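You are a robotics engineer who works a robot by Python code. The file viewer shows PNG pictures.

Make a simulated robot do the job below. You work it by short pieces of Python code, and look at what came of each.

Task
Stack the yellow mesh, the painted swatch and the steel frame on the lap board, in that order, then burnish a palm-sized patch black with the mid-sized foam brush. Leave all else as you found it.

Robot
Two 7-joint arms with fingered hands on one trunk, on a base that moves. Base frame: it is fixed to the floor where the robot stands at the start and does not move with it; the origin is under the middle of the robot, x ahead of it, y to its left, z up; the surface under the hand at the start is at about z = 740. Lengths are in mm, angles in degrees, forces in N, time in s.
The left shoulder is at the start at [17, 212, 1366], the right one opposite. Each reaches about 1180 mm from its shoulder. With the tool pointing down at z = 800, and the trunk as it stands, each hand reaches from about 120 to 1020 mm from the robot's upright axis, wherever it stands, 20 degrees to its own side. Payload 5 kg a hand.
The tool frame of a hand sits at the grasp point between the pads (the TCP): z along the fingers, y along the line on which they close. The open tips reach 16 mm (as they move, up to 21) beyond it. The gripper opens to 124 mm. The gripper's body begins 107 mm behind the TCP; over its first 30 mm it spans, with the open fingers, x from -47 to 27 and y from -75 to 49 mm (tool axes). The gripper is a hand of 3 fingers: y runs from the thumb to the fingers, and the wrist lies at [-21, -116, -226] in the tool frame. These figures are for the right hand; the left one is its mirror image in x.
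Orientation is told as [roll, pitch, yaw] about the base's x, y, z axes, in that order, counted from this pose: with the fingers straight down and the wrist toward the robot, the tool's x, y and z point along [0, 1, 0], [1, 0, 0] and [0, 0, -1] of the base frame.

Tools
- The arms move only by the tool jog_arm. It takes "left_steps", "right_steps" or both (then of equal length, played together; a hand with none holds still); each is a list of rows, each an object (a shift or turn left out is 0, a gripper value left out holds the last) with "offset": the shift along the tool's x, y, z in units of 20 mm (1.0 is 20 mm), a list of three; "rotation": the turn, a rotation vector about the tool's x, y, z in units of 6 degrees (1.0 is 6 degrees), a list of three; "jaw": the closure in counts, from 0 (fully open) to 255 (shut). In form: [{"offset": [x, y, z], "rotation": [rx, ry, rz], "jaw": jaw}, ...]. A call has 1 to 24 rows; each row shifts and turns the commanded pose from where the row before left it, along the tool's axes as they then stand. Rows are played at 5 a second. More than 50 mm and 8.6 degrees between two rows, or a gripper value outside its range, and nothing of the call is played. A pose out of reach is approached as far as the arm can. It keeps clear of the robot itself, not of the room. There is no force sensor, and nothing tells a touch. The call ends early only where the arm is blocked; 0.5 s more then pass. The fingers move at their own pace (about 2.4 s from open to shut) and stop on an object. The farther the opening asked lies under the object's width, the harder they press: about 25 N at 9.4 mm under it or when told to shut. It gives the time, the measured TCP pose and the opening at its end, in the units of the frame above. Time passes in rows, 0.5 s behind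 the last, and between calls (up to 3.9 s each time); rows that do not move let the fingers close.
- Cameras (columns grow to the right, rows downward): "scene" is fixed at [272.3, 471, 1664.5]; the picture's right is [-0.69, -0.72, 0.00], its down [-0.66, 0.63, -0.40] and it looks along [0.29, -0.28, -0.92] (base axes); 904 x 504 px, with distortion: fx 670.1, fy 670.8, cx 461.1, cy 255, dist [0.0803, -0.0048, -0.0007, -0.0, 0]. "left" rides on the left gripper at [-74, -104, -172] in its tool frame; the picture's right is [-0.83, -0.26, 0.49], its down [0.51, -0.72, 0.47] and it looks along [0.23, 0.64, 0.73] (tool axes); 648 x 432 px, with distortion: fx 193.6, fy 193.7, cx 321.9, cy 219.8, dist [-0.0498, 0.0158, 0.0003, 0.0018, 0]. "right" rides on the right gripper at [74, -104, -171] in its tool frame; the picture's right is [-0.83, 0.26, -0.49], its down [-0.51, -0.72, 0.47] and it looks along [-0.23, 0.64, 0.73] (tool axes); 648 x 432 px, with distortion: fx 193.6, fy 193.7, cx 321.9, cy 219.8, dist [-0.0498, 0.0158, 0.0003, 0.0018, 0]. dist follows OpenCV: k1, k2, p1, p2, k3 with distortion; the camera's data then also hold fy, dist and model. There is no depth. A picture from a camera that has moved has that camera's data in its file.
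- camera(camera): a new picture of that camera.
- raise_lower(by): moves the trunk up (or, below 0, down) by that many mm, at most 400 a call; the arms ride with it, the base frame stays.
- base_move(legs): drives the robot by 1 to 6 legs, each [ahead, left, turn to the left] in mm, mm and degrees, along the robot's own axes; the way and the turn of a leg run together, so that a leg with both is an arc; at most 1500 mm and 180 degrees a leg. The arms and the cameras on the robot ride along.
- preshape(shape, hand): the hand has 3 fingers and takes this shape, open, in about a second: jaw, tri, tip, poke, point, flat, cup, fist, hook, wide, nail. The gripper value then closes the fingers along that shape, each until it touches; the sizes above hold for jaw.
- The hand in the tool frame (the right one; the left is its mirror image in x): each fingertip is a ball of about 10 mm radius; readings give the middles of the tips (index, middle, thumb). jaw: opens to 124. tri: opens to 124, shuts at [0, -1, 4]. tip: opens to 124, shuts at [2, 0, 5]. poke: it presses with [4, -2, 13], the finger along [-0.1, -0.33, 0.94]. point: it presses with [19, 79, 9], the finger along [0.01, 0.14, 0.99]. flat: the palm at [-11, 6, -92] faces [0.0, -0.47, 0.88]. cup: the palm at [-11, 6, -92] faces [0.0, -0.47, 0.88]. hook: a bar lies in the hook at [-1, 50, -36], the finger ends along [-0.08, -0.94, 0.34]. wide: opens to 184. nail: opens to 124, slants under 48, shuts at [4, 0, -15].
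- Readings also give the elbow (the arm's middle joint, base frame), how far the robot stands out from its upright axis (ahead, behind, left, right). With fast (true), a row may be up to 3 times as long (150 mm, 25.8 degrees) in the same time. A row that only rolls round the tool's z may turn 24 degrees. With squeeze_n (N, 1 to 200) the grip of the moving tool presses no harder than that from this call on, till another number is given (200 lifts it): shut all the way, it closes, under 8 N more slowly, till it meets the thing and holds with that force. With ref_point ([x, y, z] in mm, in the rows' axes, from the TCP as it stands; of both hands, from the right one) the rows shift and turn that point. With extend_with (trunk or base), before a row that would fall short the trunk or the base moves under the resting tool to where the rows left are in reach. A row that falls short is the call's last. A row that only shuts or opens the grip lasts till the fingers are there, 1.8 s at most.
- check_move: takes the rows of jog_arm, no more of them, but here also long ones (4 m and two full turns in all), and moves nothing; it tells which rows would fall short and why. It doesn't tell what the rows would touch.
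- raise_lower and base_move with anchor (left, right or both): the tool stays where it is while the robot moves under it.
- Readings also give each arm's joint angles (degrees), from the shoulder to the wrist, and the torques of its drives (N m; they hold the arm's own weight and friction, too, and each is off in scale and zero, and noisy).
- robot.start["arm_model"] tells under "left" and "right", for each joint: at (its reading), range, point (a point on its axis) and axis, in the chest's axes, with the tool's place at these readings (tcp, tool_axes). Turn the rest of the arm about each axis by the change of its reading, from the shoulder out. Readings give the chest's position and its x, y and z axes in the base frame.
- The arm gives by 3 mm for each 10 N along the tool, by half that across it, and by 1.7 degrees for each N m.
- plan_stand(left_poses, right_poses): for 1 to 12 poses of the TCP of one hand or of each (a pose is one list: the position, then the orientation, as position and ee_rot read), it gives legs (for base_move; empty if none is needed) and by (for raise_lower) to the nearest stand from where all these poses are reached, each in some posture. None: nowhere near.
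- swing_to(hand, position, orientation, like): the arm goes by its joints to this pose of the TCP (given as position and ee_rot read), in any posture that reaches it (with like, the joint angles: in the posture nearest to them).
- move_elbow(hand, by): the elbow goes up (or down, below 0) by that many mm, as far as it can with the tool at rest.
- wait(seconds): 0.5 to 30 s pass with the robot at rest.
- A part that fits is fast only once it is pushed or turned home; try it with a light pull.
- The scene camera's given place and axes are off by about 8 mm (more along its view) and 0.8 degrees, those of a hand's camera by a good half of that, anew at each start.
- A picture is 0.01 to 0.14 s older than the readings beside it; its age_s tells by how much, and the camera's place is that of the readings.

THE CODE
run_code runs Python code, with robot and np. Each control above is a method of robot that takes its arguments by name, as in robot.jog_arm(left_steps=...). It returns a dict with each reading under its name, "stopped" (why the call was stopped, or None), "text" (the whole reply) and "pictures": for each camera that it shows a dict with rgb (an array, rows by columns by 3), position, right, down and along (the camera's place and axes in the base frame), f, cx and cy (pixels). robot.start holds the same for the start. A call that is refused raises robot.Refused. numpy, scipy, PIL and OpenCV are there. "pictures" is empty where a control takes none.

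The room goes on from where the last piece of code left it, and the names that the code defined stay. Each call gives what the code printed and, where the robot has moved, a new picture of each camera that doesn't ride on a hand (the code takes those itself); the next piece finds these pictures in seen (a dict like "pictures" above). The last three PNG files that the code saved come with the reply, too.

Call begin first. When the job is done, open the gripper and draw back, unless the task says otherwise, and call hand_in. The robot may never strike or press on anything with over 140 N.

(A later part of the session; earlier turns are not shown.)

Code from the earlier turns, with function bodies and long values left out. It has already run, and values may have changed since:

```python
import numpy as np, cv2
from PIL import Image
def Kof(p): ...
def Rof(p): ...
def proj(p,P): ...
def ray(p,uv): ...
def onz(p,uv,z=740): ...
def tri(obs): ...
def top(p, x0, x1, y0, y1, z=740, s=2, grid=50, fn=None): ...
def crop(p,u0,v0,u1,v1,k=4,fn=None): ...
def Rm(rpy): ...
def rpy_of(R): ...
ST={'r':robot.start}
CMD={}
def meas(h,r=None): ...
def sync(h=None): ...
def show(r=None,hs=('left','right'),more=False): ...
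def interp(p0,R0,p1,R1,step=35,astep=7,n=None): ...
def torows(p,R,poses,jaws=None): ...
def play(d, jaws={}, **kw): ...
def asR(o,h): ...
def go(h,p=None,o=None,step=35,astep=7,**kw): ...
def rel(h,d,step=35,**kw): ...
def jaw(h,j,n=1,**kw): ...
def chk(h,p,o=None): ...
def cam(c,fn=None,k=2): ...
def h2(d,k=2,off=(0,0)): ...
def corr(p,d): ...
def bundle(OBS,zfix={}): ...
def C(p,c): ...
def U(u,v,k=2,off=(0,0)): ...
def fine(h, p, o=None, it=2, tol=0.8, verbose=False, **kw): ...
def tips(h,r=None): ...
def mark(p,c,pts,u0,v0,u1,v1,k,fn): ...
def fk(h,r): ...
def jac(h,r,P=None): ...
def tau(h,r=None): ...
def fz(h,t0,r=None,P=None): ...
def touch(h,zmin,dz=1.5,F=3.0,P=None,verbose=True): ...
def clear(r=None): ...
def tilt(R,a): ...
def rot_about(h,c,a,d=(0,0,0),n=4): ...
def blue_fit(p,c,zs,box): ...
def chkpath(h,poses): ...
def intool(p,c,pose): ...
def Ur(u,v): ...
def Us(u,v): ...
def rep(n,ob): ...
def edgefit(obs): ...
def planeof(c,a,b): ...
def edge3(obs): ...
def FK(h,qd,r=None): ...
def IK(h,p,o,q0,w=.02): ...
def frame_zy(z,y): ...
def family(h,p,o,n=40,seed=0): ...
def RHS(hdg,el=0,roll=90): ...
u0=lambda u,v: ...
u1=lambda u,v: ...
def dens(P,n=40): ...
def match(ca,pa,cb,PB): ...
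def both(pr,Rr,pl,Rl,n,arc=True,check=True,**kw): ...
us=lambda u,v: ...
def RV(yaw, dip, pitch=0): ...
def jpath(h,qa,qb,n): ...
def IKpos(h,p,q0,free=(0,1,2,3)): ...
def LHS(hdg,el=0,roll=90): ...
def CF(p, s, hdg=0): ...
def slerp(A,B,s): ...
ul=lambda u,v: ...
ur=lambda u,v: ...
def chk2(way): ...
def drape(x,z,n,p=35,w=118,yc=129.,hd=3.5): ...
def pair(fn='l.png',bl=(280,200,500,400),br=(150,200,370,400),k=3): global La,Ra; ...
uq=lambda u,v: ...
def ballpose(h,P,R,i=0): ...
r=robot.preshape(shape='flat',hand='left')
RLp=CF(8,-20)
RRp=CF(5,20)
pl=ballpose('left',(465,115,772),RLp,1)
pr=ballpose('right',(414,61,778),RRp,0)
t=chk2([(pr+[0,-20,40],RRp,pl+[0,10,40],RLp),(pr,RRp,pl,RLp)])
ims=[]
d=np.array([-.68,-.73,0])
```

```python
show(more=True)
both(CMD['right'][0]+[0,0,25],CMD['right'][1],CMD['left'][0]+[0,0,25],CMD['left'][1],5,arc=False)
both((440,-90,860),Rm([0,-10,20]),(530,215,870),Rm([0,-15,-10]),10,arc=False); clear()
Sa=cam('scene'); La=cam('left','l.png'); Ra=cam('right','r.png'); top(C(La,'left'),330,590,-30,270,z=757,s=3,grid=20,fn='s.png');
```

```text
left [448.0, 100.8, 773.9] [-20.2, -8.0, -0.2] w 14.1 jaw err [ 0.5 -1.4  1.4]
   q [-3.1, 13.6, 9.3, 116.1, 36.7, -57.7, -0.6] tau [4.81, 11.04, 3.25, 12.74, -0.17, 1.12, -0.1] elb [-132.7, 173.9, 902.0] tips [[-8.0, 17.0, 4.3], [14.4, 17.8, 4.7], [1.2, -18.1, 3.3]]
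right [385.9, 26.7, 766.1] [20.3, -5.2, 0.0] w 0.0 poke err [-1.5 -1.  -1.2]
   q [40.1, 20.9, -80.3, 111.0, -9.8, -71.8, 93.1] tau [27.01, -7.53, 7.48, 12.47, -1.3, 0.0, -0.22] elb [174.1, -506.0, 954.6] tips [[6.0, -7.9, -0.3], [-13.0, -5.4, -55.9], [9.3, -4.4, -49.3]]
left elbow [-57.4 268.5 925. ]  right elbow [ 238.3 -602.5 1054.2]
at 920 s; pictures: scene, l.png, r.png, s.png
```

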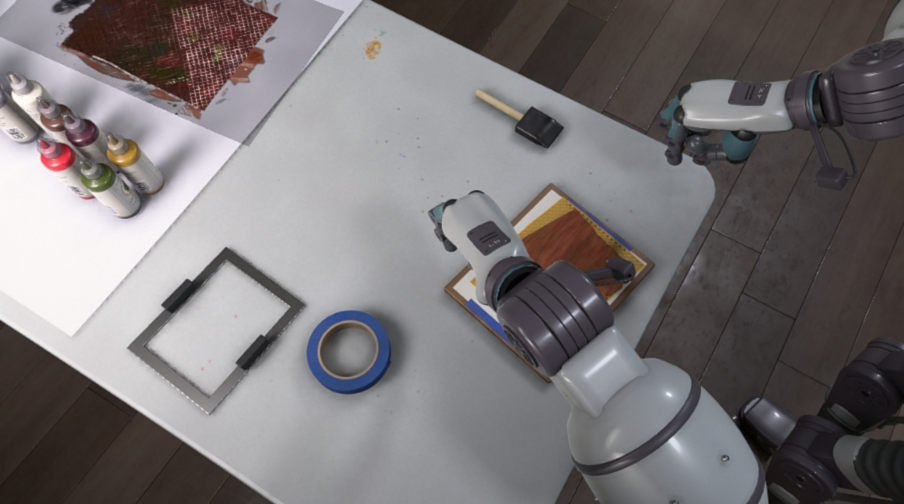

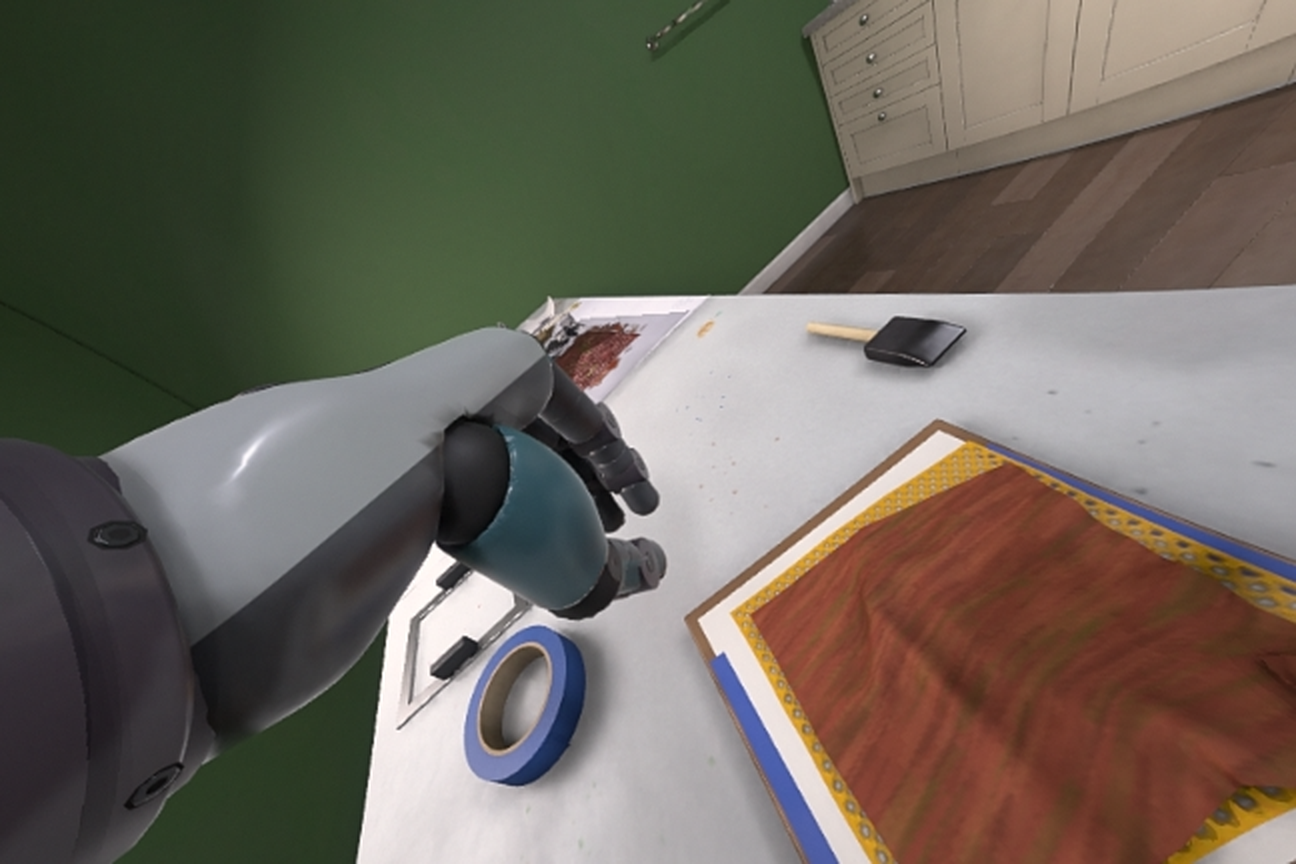

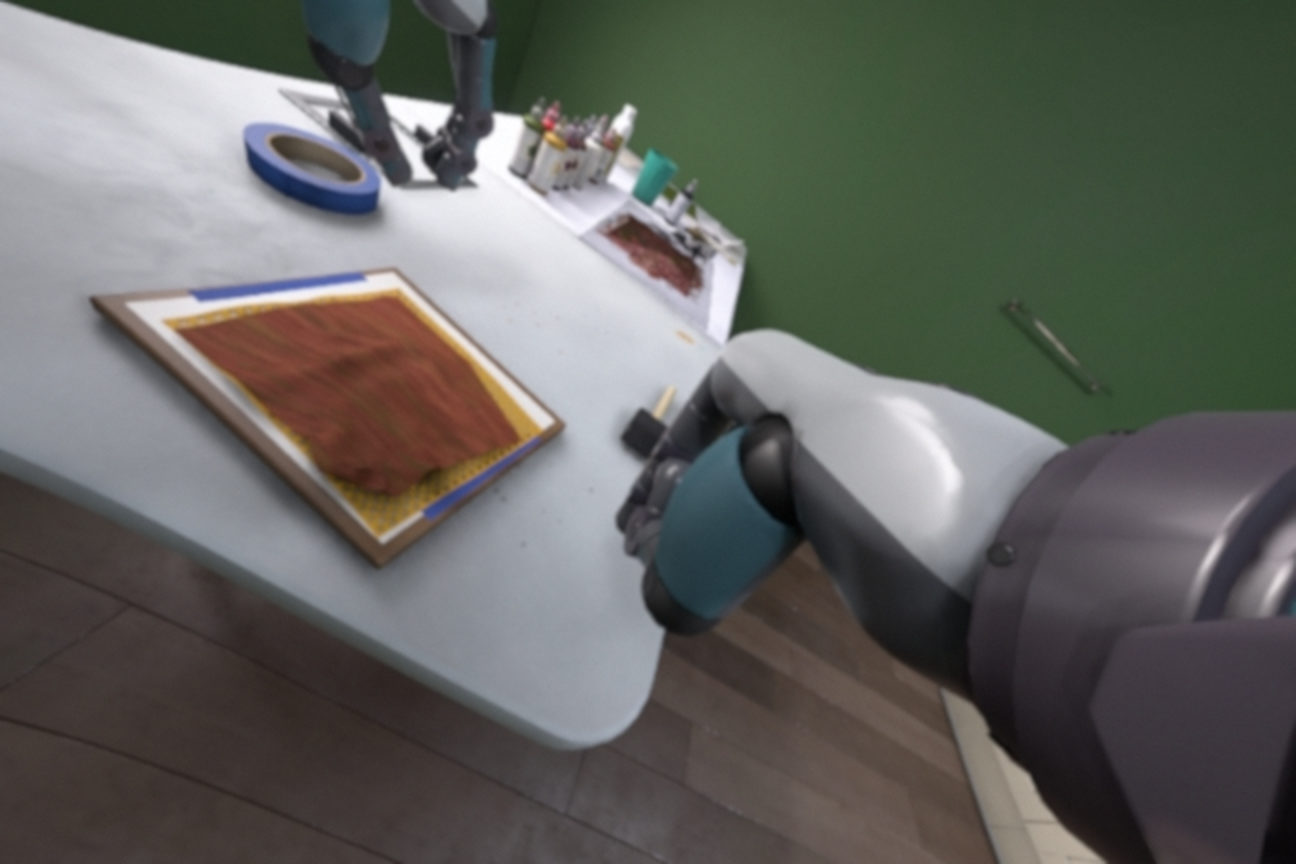

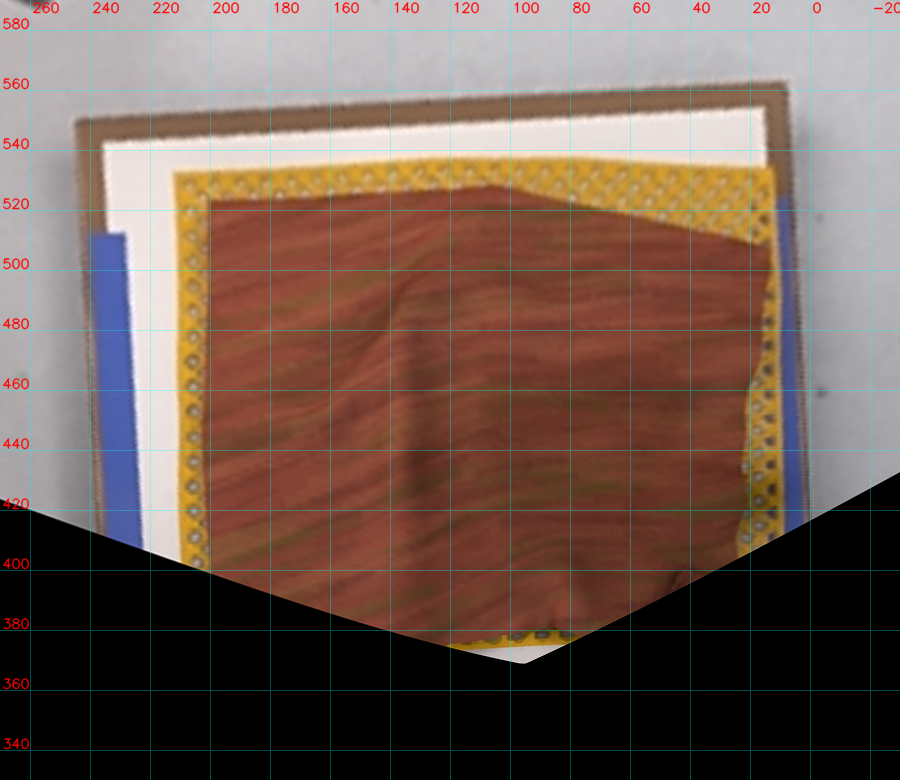

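```python
def lgo(p,o=None,step=20,astep=6,seg=5,**kw):
    # left move in short pieces, keeping the elbow away from the shelf
    p=np.array(p,float); R=asR(o,'left'); t=chkpath('left',[(p,R)])
    if not t.startswith('every'): print(t[:300]); return None
    P=interp(*CMD['left'],p,R,step,astep)
    for i in range(0,len(P),seg):
        r=play({'left':P[i:i+seg]},**kw)
        if r['stopped']: return r
        e=r['left_elbow']
        if e[1]>410 and e[0]<260:
            keep=CMD['left']; ST['r']=robot.move_elbow(hand='left',by=-120); print('elbow lowered',e,ST['r']['left_elbow'])
    return r
lgo((470,110,860),[0,-10,-35]); clear()
La=cam('left','l.png'); top(C(La,'left'),330,590,-30,270,z=757,s=3,grid=20,fn='s.png'); print(C(La,'left')['position'])
```

```text
left elbow [-63.8 312.3 953.4]  right elbow [ 238.3 -602.5 1054.2] 
[ 322.81  119.87 1012.79]
at 922 s; pictures: scene, l.png, s.png
```

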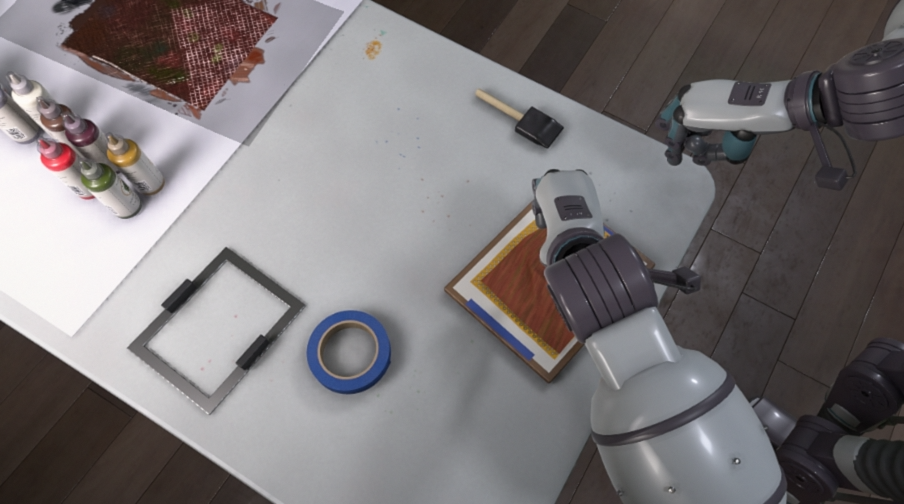

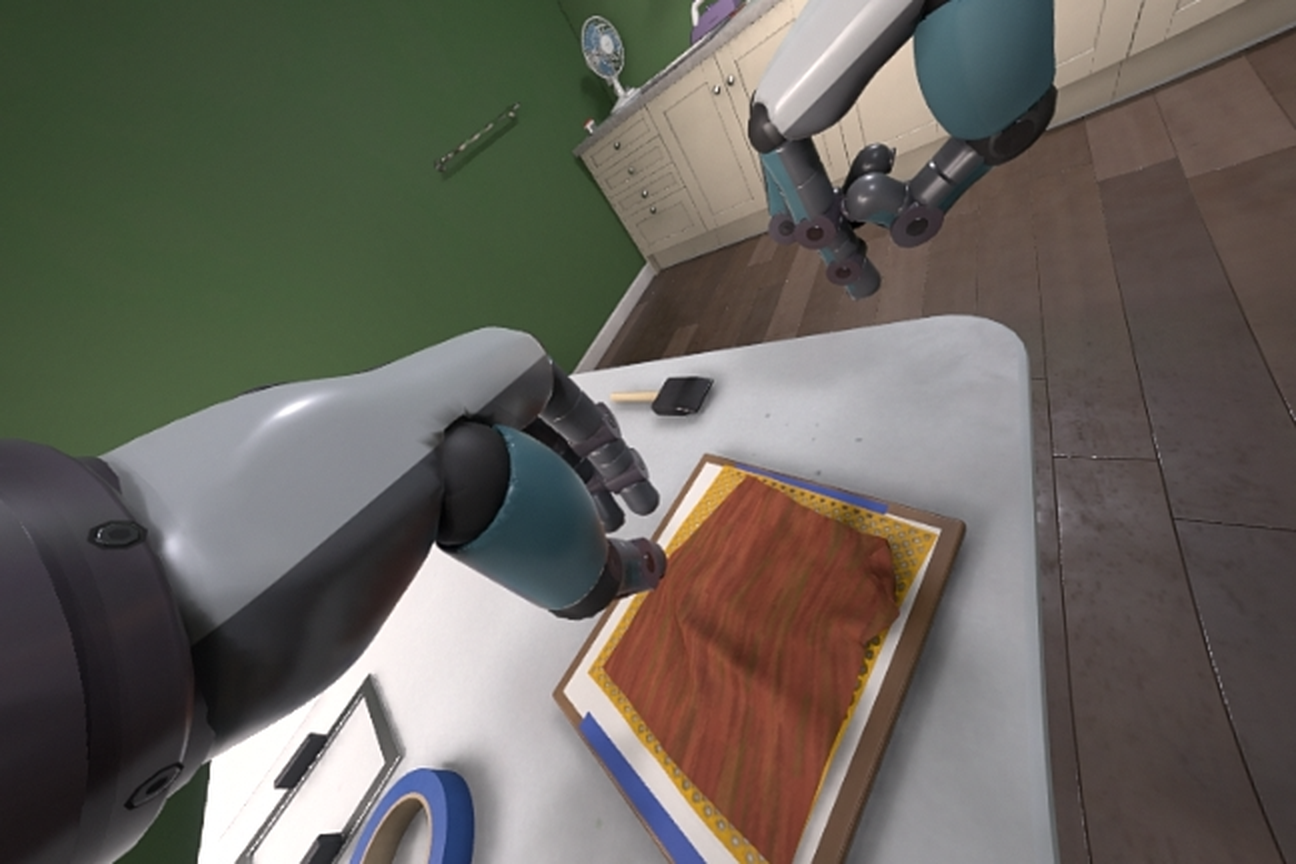

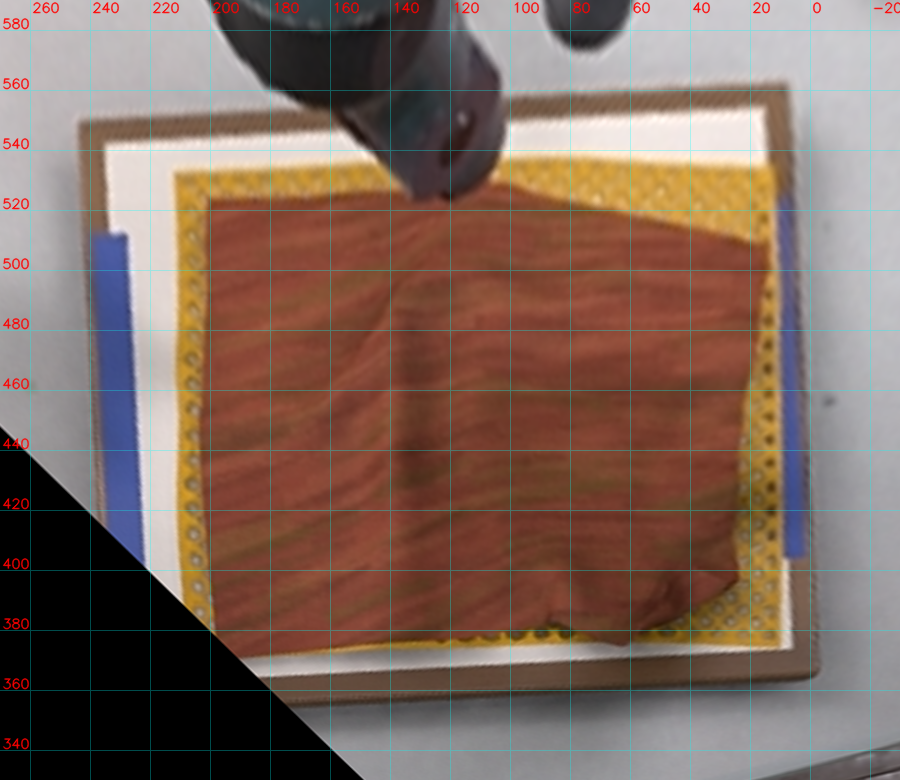

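```python
La0=La; c0=C(La0,'left'); u=proj(c0,[395,50,760])[0].astype(int); print(u); o0=(u[0]-50,u[1]-50)
crop(La0,u[0]-50,u[1]-50,u[0]+50,u[1]+50,9,'s.png')
lgo((470,130,800),[0,-40,-25]); clear()
La=cam('left','r.png'); cl=C(La,'left'); print(cl['position']); u=proj(cl,[395,50,760])[0].astype(int); print(u); o1=(u[0]-70,u[1]-60)
crop(La,u[0]-70,u[1]-60,u[0]+70,u[1]+60,7,'l.png');
```

```text
[434 287]
left elbow [-173.   263.1  943.8]  right elbow [ 238.2 -604.1 1053.1] 
[271.33 139.41 870.62]
[448 268]
at 924 s; pictures: scene, s.png, r.png, l.png
```

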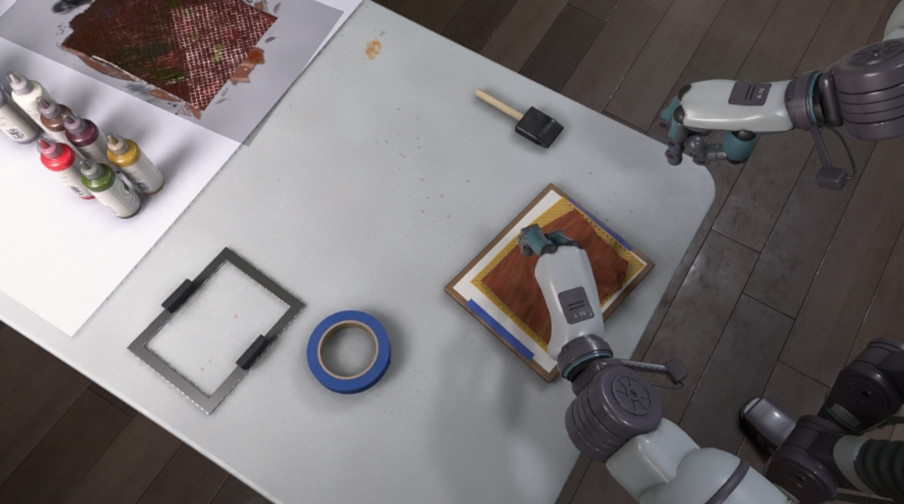

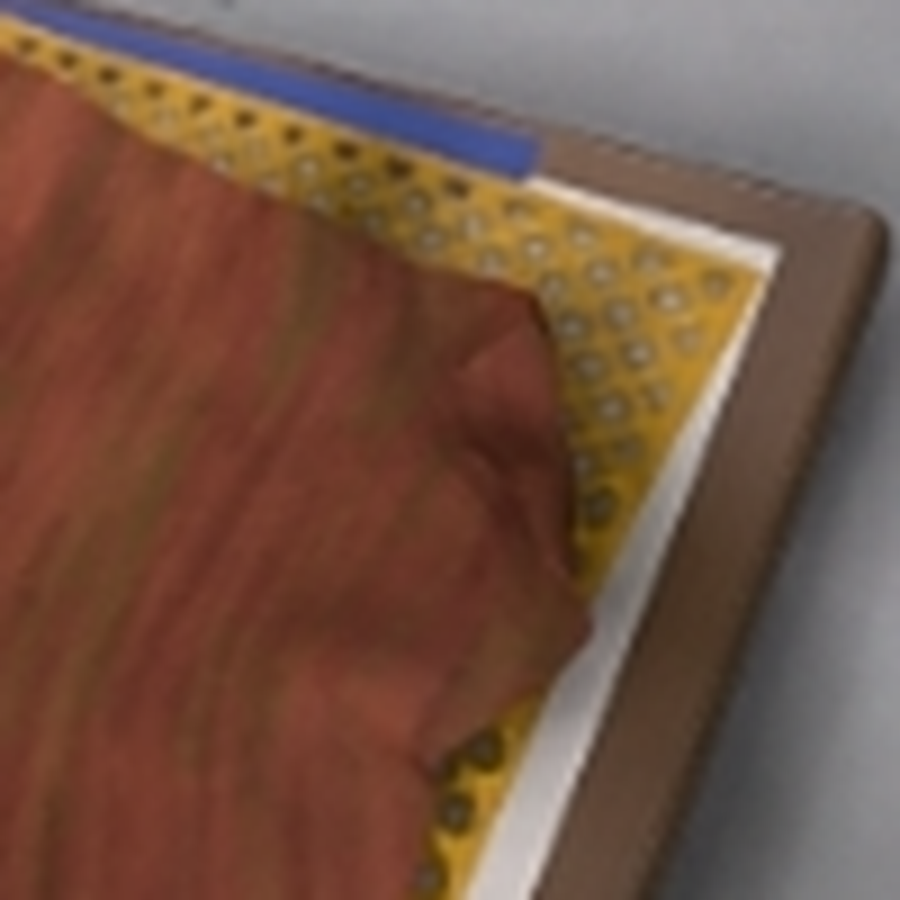

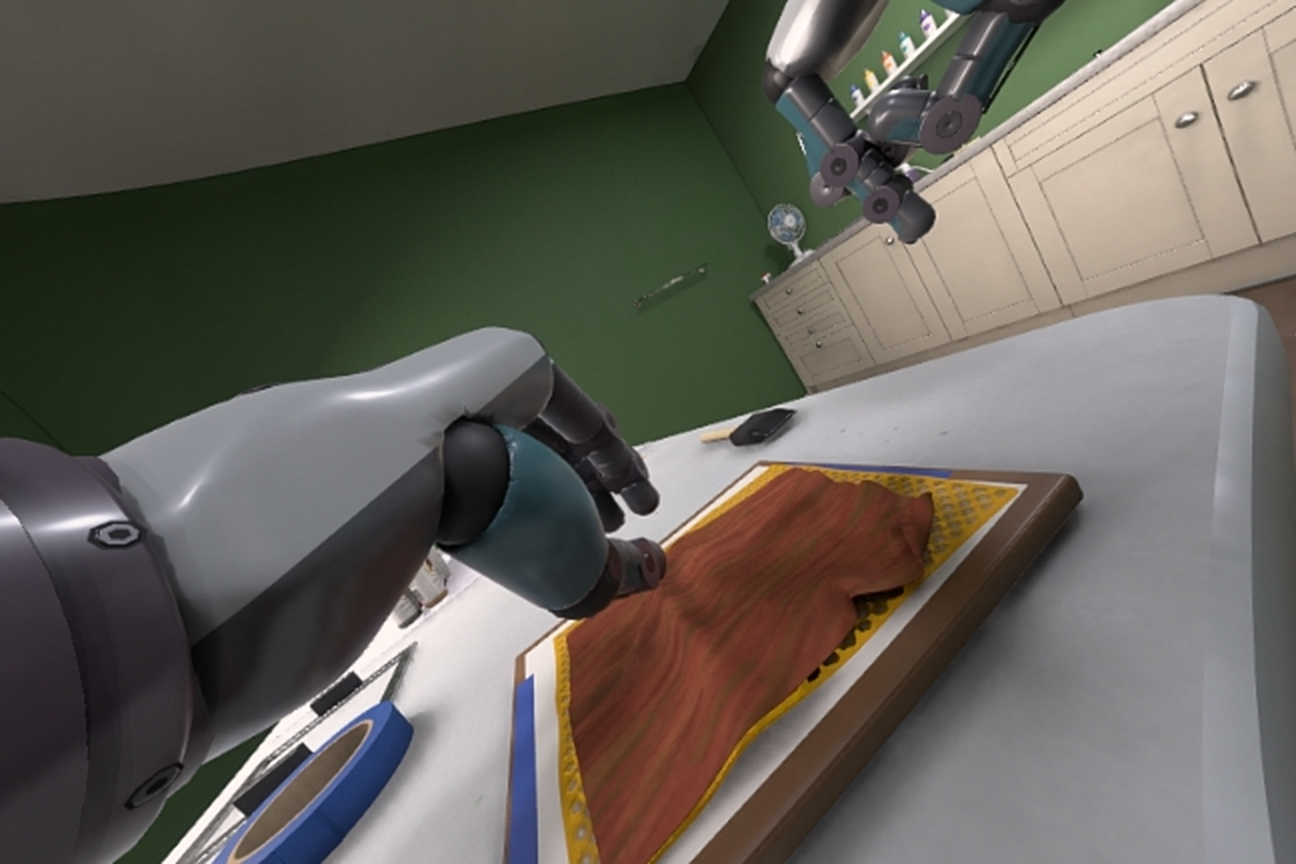

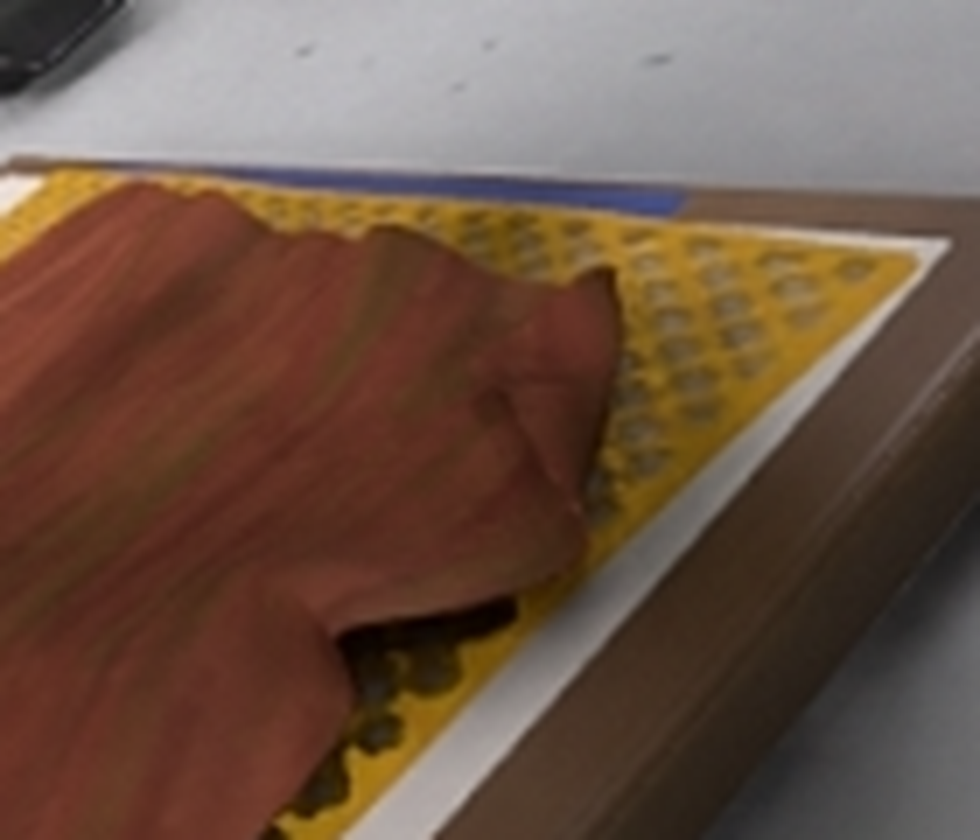

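```python
lgo((450,182,810),[0,0,1]); jaw('left',75,2)
fine('left',(449,180,781),[0,0,1],step=15); print(tips('left'))
touch('left',764,dz=1.5,F=7); print(tips('left')); clear()
ST['r']=robot.wait(seconds=.5); print(ST['r']['right_fingertips'])
RRp=CF(20,25); pr=ballpose('right',(496,28,768),RRp,0)
t=chkpath('right',[(pr+[0,-10,40],RRp),(pr,RRp),(pr+[20,15,-10],RRp)]); print(t[:100])
if t.startswith('every'):
    go('right',pr+[0,-10,40],RRp,step=25); fine('right',pr,RRp,step=15)
    touch('right',pr[2]-13,dz=1,F=1.5); print(tips('right')[0])
    La=cam('left','l.png')
```

```text
[[501.85 173.63 775.67]
 [501.95 197.44 775.56]
 [394.01 179.27 776.3 ]]
 z 776.5 [448.3, 181.5, 776.3] F -0.5
 z 775.0 [450.0, 180.6, 775.1] F -0.1
 z 773.5 [450.6, 183.2, 773.2] F -0.5
 z 772.0 [450.6, 182.0, 771.7] F 0.1
 z 770.5 [449.8, 182.2, 771.0] F 3.2
 z 769.0 [449.8, 182.5, 770.6] F 7.4
[[502.92 175.44 765.79]
 [503.   198.44 766.89]
 [395.12 181.84 766.01]]
left elbow [-97.4 168.5 894.8]  right elbow [ 238.2 -604.1 1053.1] 
[[5.1, -2.3, 2.2], [-13.0, -5.4, -55.9], [8.9, -3.7, -49.6]]
every row is in reach
right fingertips at the last pose, as now bent (base frame): [[516.0, 42.0, 76
 z 775.6 [498.5, 21.6, 777.3] F -0.4
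 z 774.6 [496.0, 22.8, 775.9] F -1.2
 z 773.6 [496.1, 22.8, 776.0] F -0.2
 z 772.6 [497.3, 21.9, 773.3] F -0.2
 z 771.6 [498.2, 22.4, 773.2] F -0.9
 z 770.6 [498.6, 22.6, 771.7] F -0.9
 z 769.6 [498.1, 22.9, 770.6] F -1.2
 z 768.6 [497.4, 22.0, 768.5] F -1.1
 z 767.6 [498.3, 21.6, 768.6] F -0.6
 z 766.6 [498.0, 21.5, 768.9] F -1.2
 z 765.6 [498.4, 22.4, 768.6] F -0.8
[496.18  27.95 767.97]
at 947 s; pictures: scene, l.png
```

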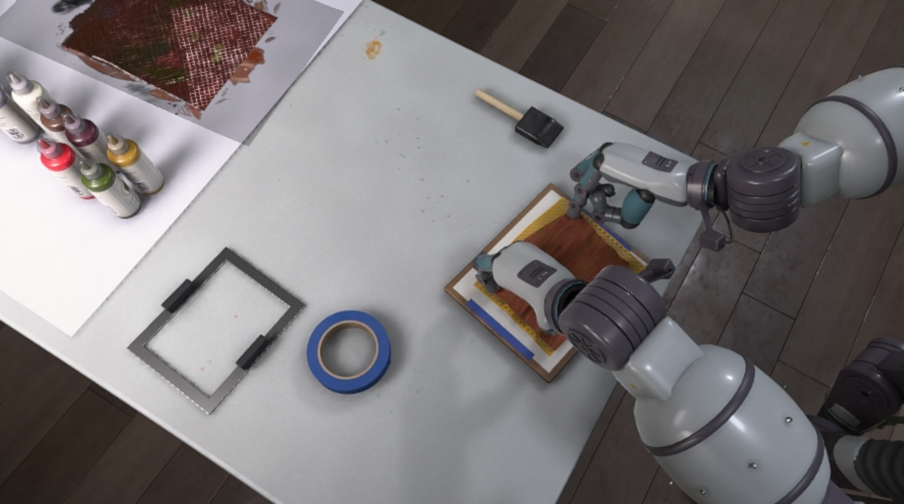

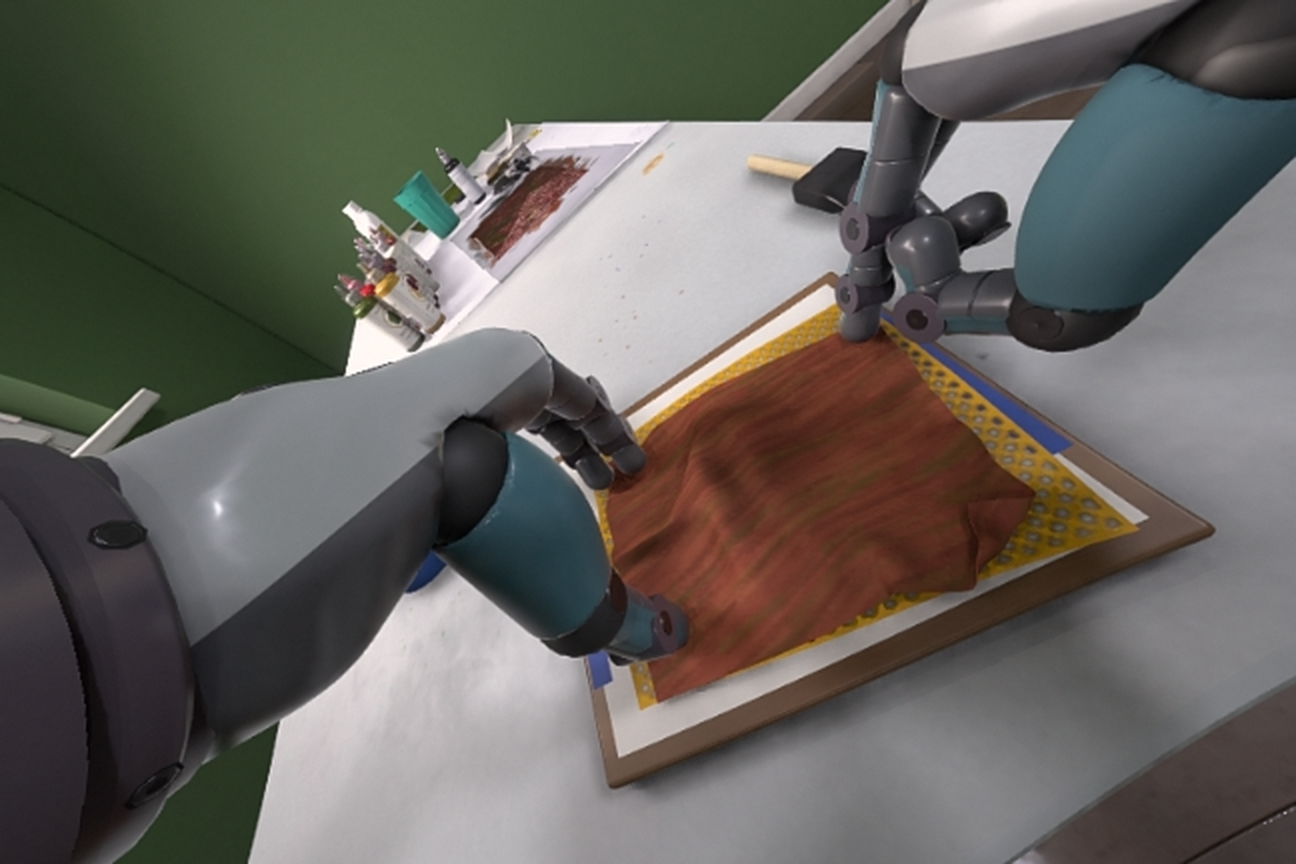

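```python
ims=[np.array(crop(La,290,120,620,370,2))]
for k in range(2):
    rel('right',[8,1,0],step=3); print(tips('right')[0],meas('right')[0]); La=cam('left'); ims.append(np.array(crop(La,290,120,620,370,2)))
Image.fromarray(np.vstack([np.hstack(ims[:2]),np.hstack([ims[2],ims[2]*0])])).save('l.png')
top(C(La,'left'),330,590,-30,270,z=757,s=3,grid=20,fn='s.png');
```

```text
[503.28  28.55 767.77] [505.5  23.  768.4]
[511.58  29.75 765.58] [513.8  24.2 766.2]
at 949 s; pictures: scene, l.png, s.png
```

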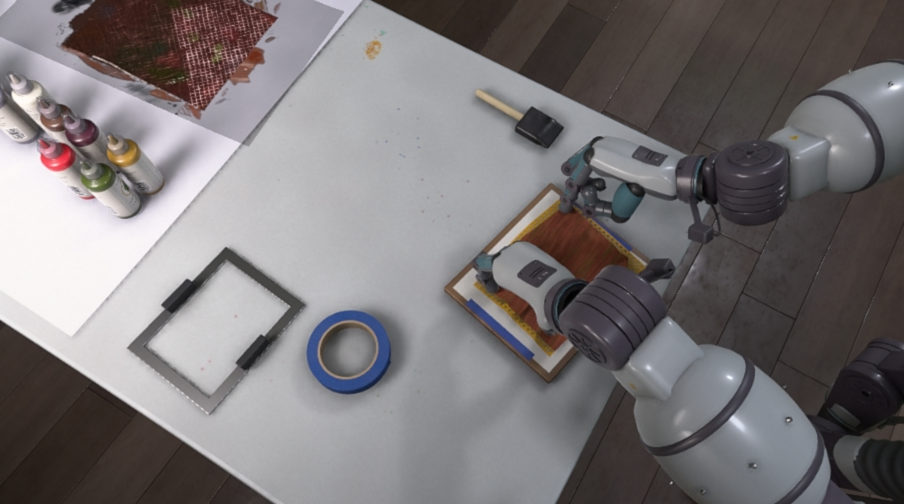

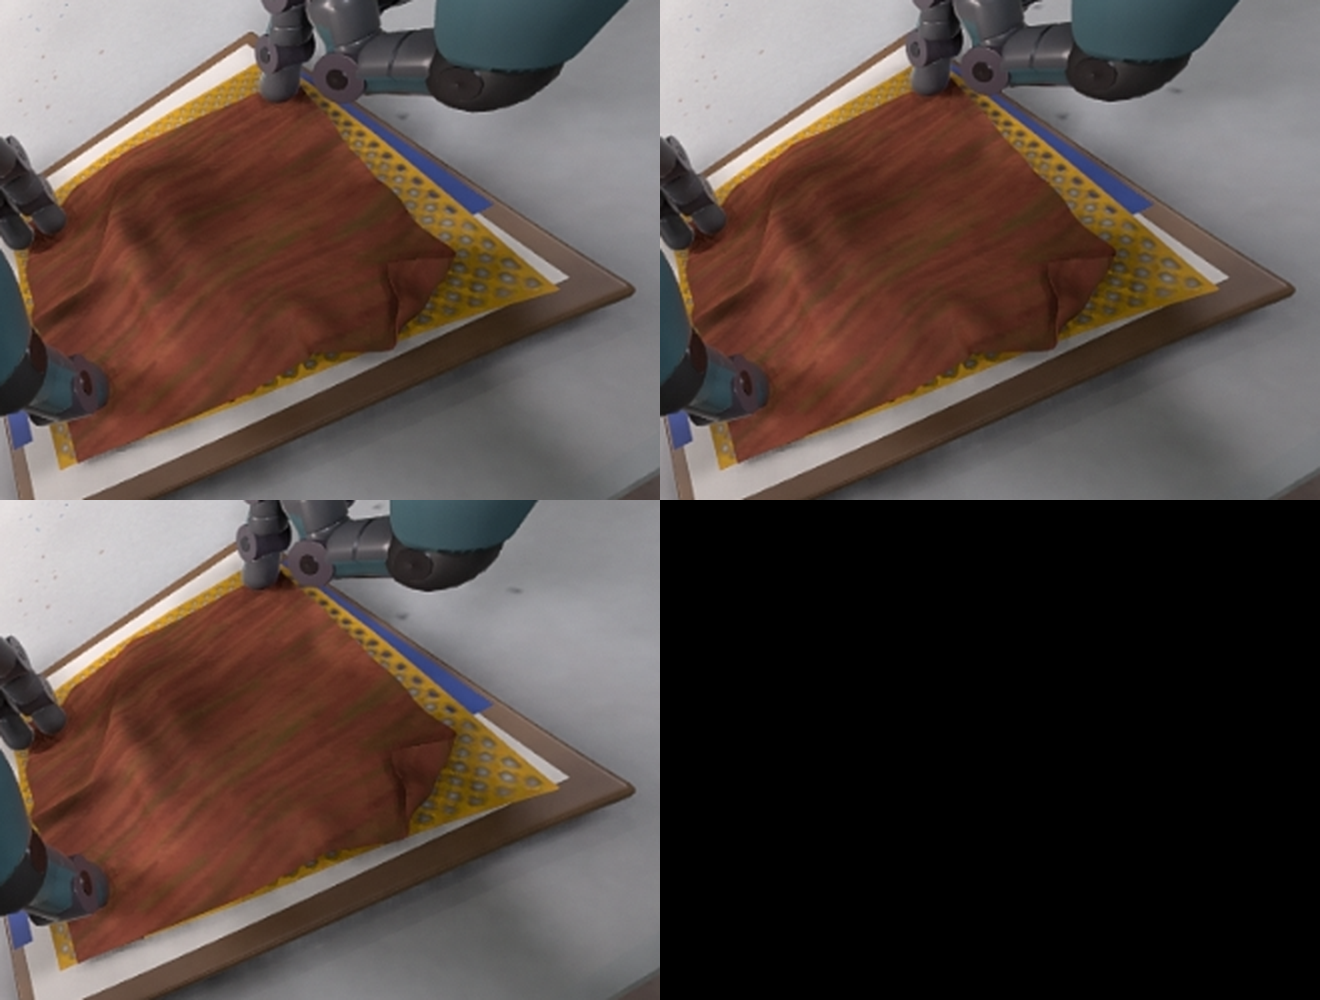

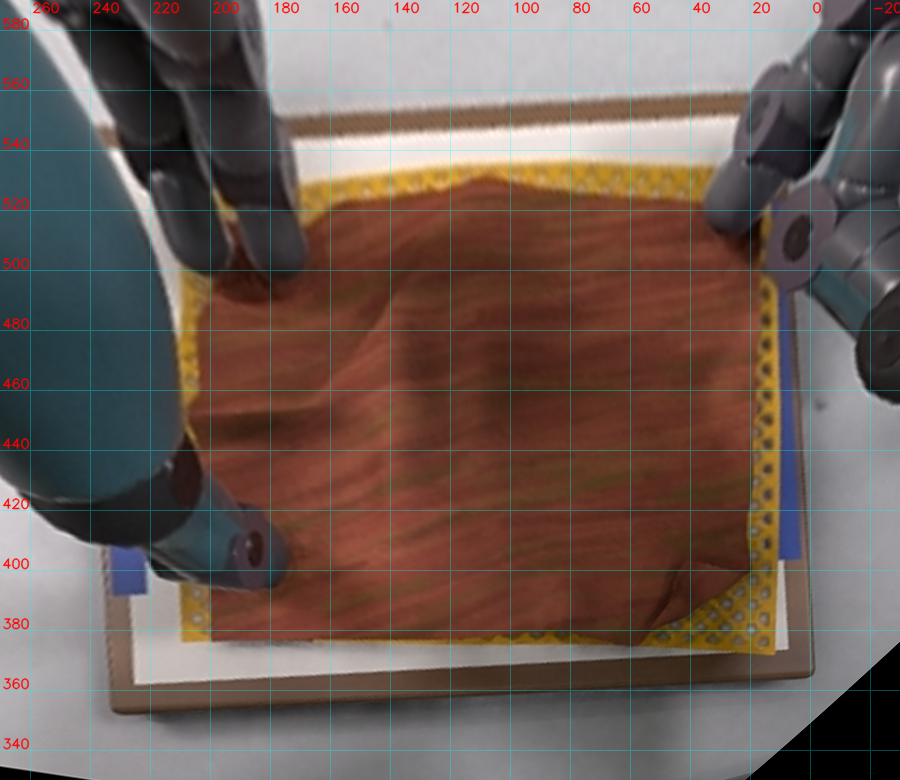

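```python
jaw('left',60,2); print(tips('left'))
both(CMD['right'][0]+[7,7,0],CMD['right'][1],CMD['left'][0]+[-2,10,0],Rm([0,0,3]),6,arc=False)
print(tips('left'),tips('right')[0])
La=cam('left','l.png'); top(C(La,'left'),330,590,-30,270,z=757,s=3,grid=20,fn='s.png');
```

```text
[[507.64 174.31 766.1 ]
 [507.61 197.51 766.01]
 [389.22 181.86 766.88]]
[[499.61 183.85 766.2 ]
 [501.88 208.1  766.97]
 [389.42 186.78 766.6 ]] [524.6   37.68 766.5 ]
at 952 s; pictures: scene, l.png, s.png
```

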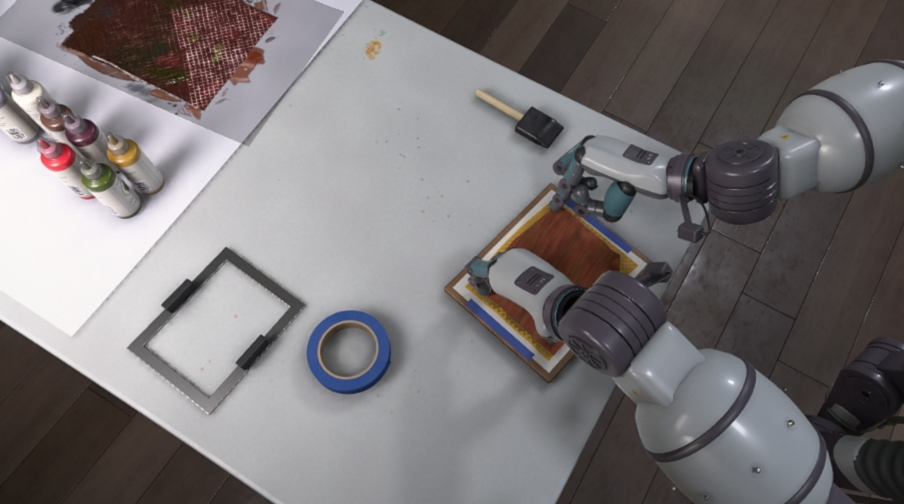

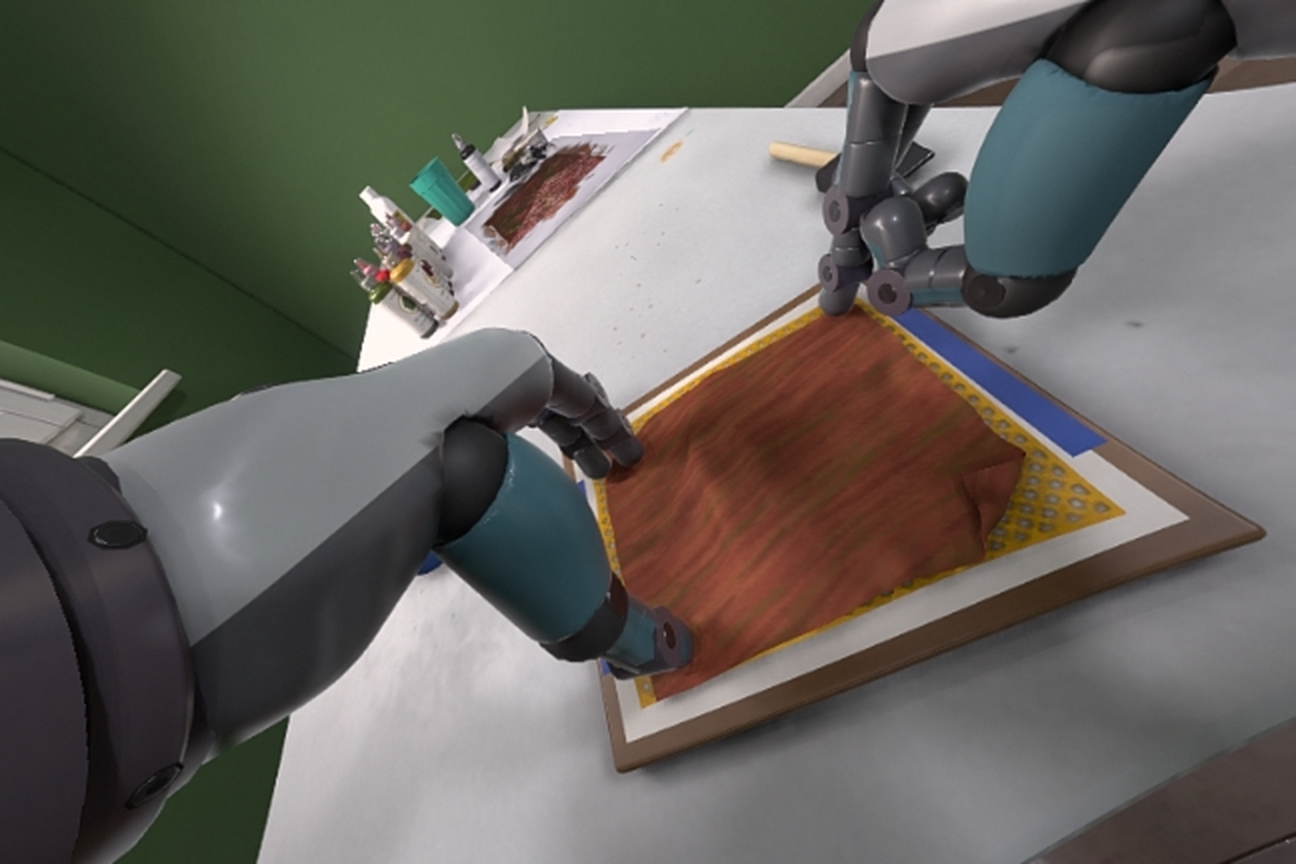

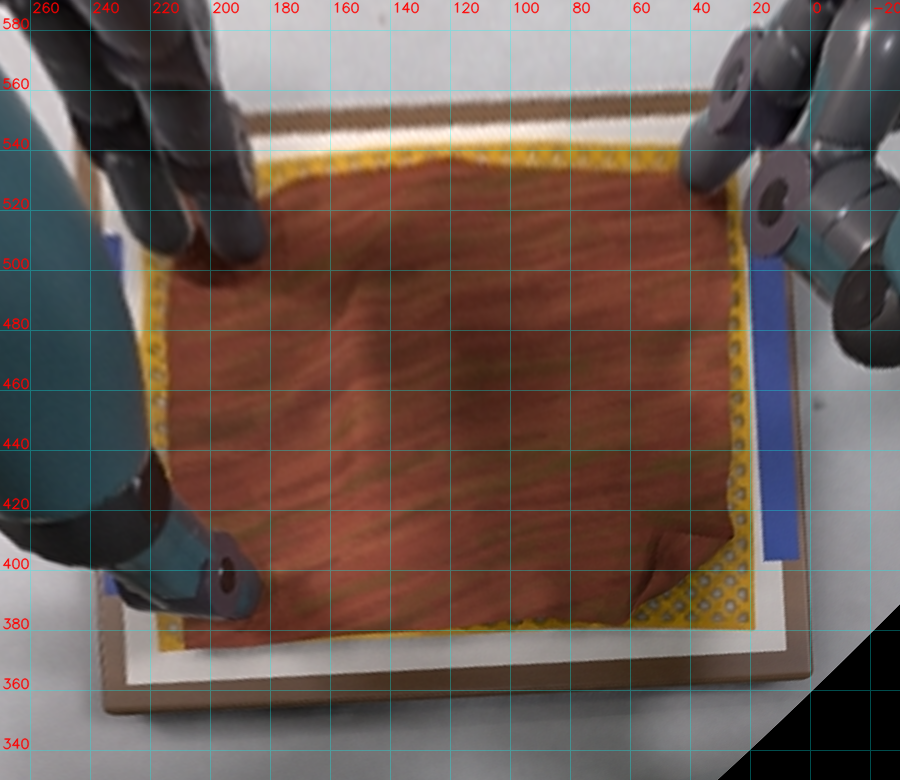

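```python
rel('right',[0,0,22],step=5)
ST['r']=robot.wait(seconds=.5); print(ST['r']['right_fingertips'])
RRp=CF(15,28); pr=ballpose('right',(440,50,790),RRp,0)
t=chkpath('right',[(pr,RRp)]); print(t[:100])
if t.startswith('every'):
    go('right',pr,RRp,step=20)
    La=cam('left'); Ra=cam('right'); cl,cr=C(La,'left'),C(Ra,'right')
    u=proj(cl,[402,45,760])[0].astype(int); ol=(u[0]-45,u[1]-45); crop(La,ol[0],ol[1],ol[0]+90,ol[1]+90,10,'l.png')
    u=proj(cr,[402,45,760])[0].astype(int); orr=(u[0]-45,u[1]-45); crop(Ra,orr[0],orr[1],orr[0]+90,orr[1]+90,10,'r.png'); print(ol,orr,cl['position'],cr['position'])
```

```text
[[4.8, 1.9, 4.3], [-13.0, -5.4, -55.9], [9.1, -4.6, -50.1]]
every row is in reach
right fingertips at the last pose, as now bent (base frame): [[440.0, 49.0, 80
(np.int64(451), np.int64(200)) (np.int64(262), np.int64(263)) [352.95 110.17 942.23] [284.67  21.41 959.26]
at 956 s; pictures: scene, l.png, r.png
```

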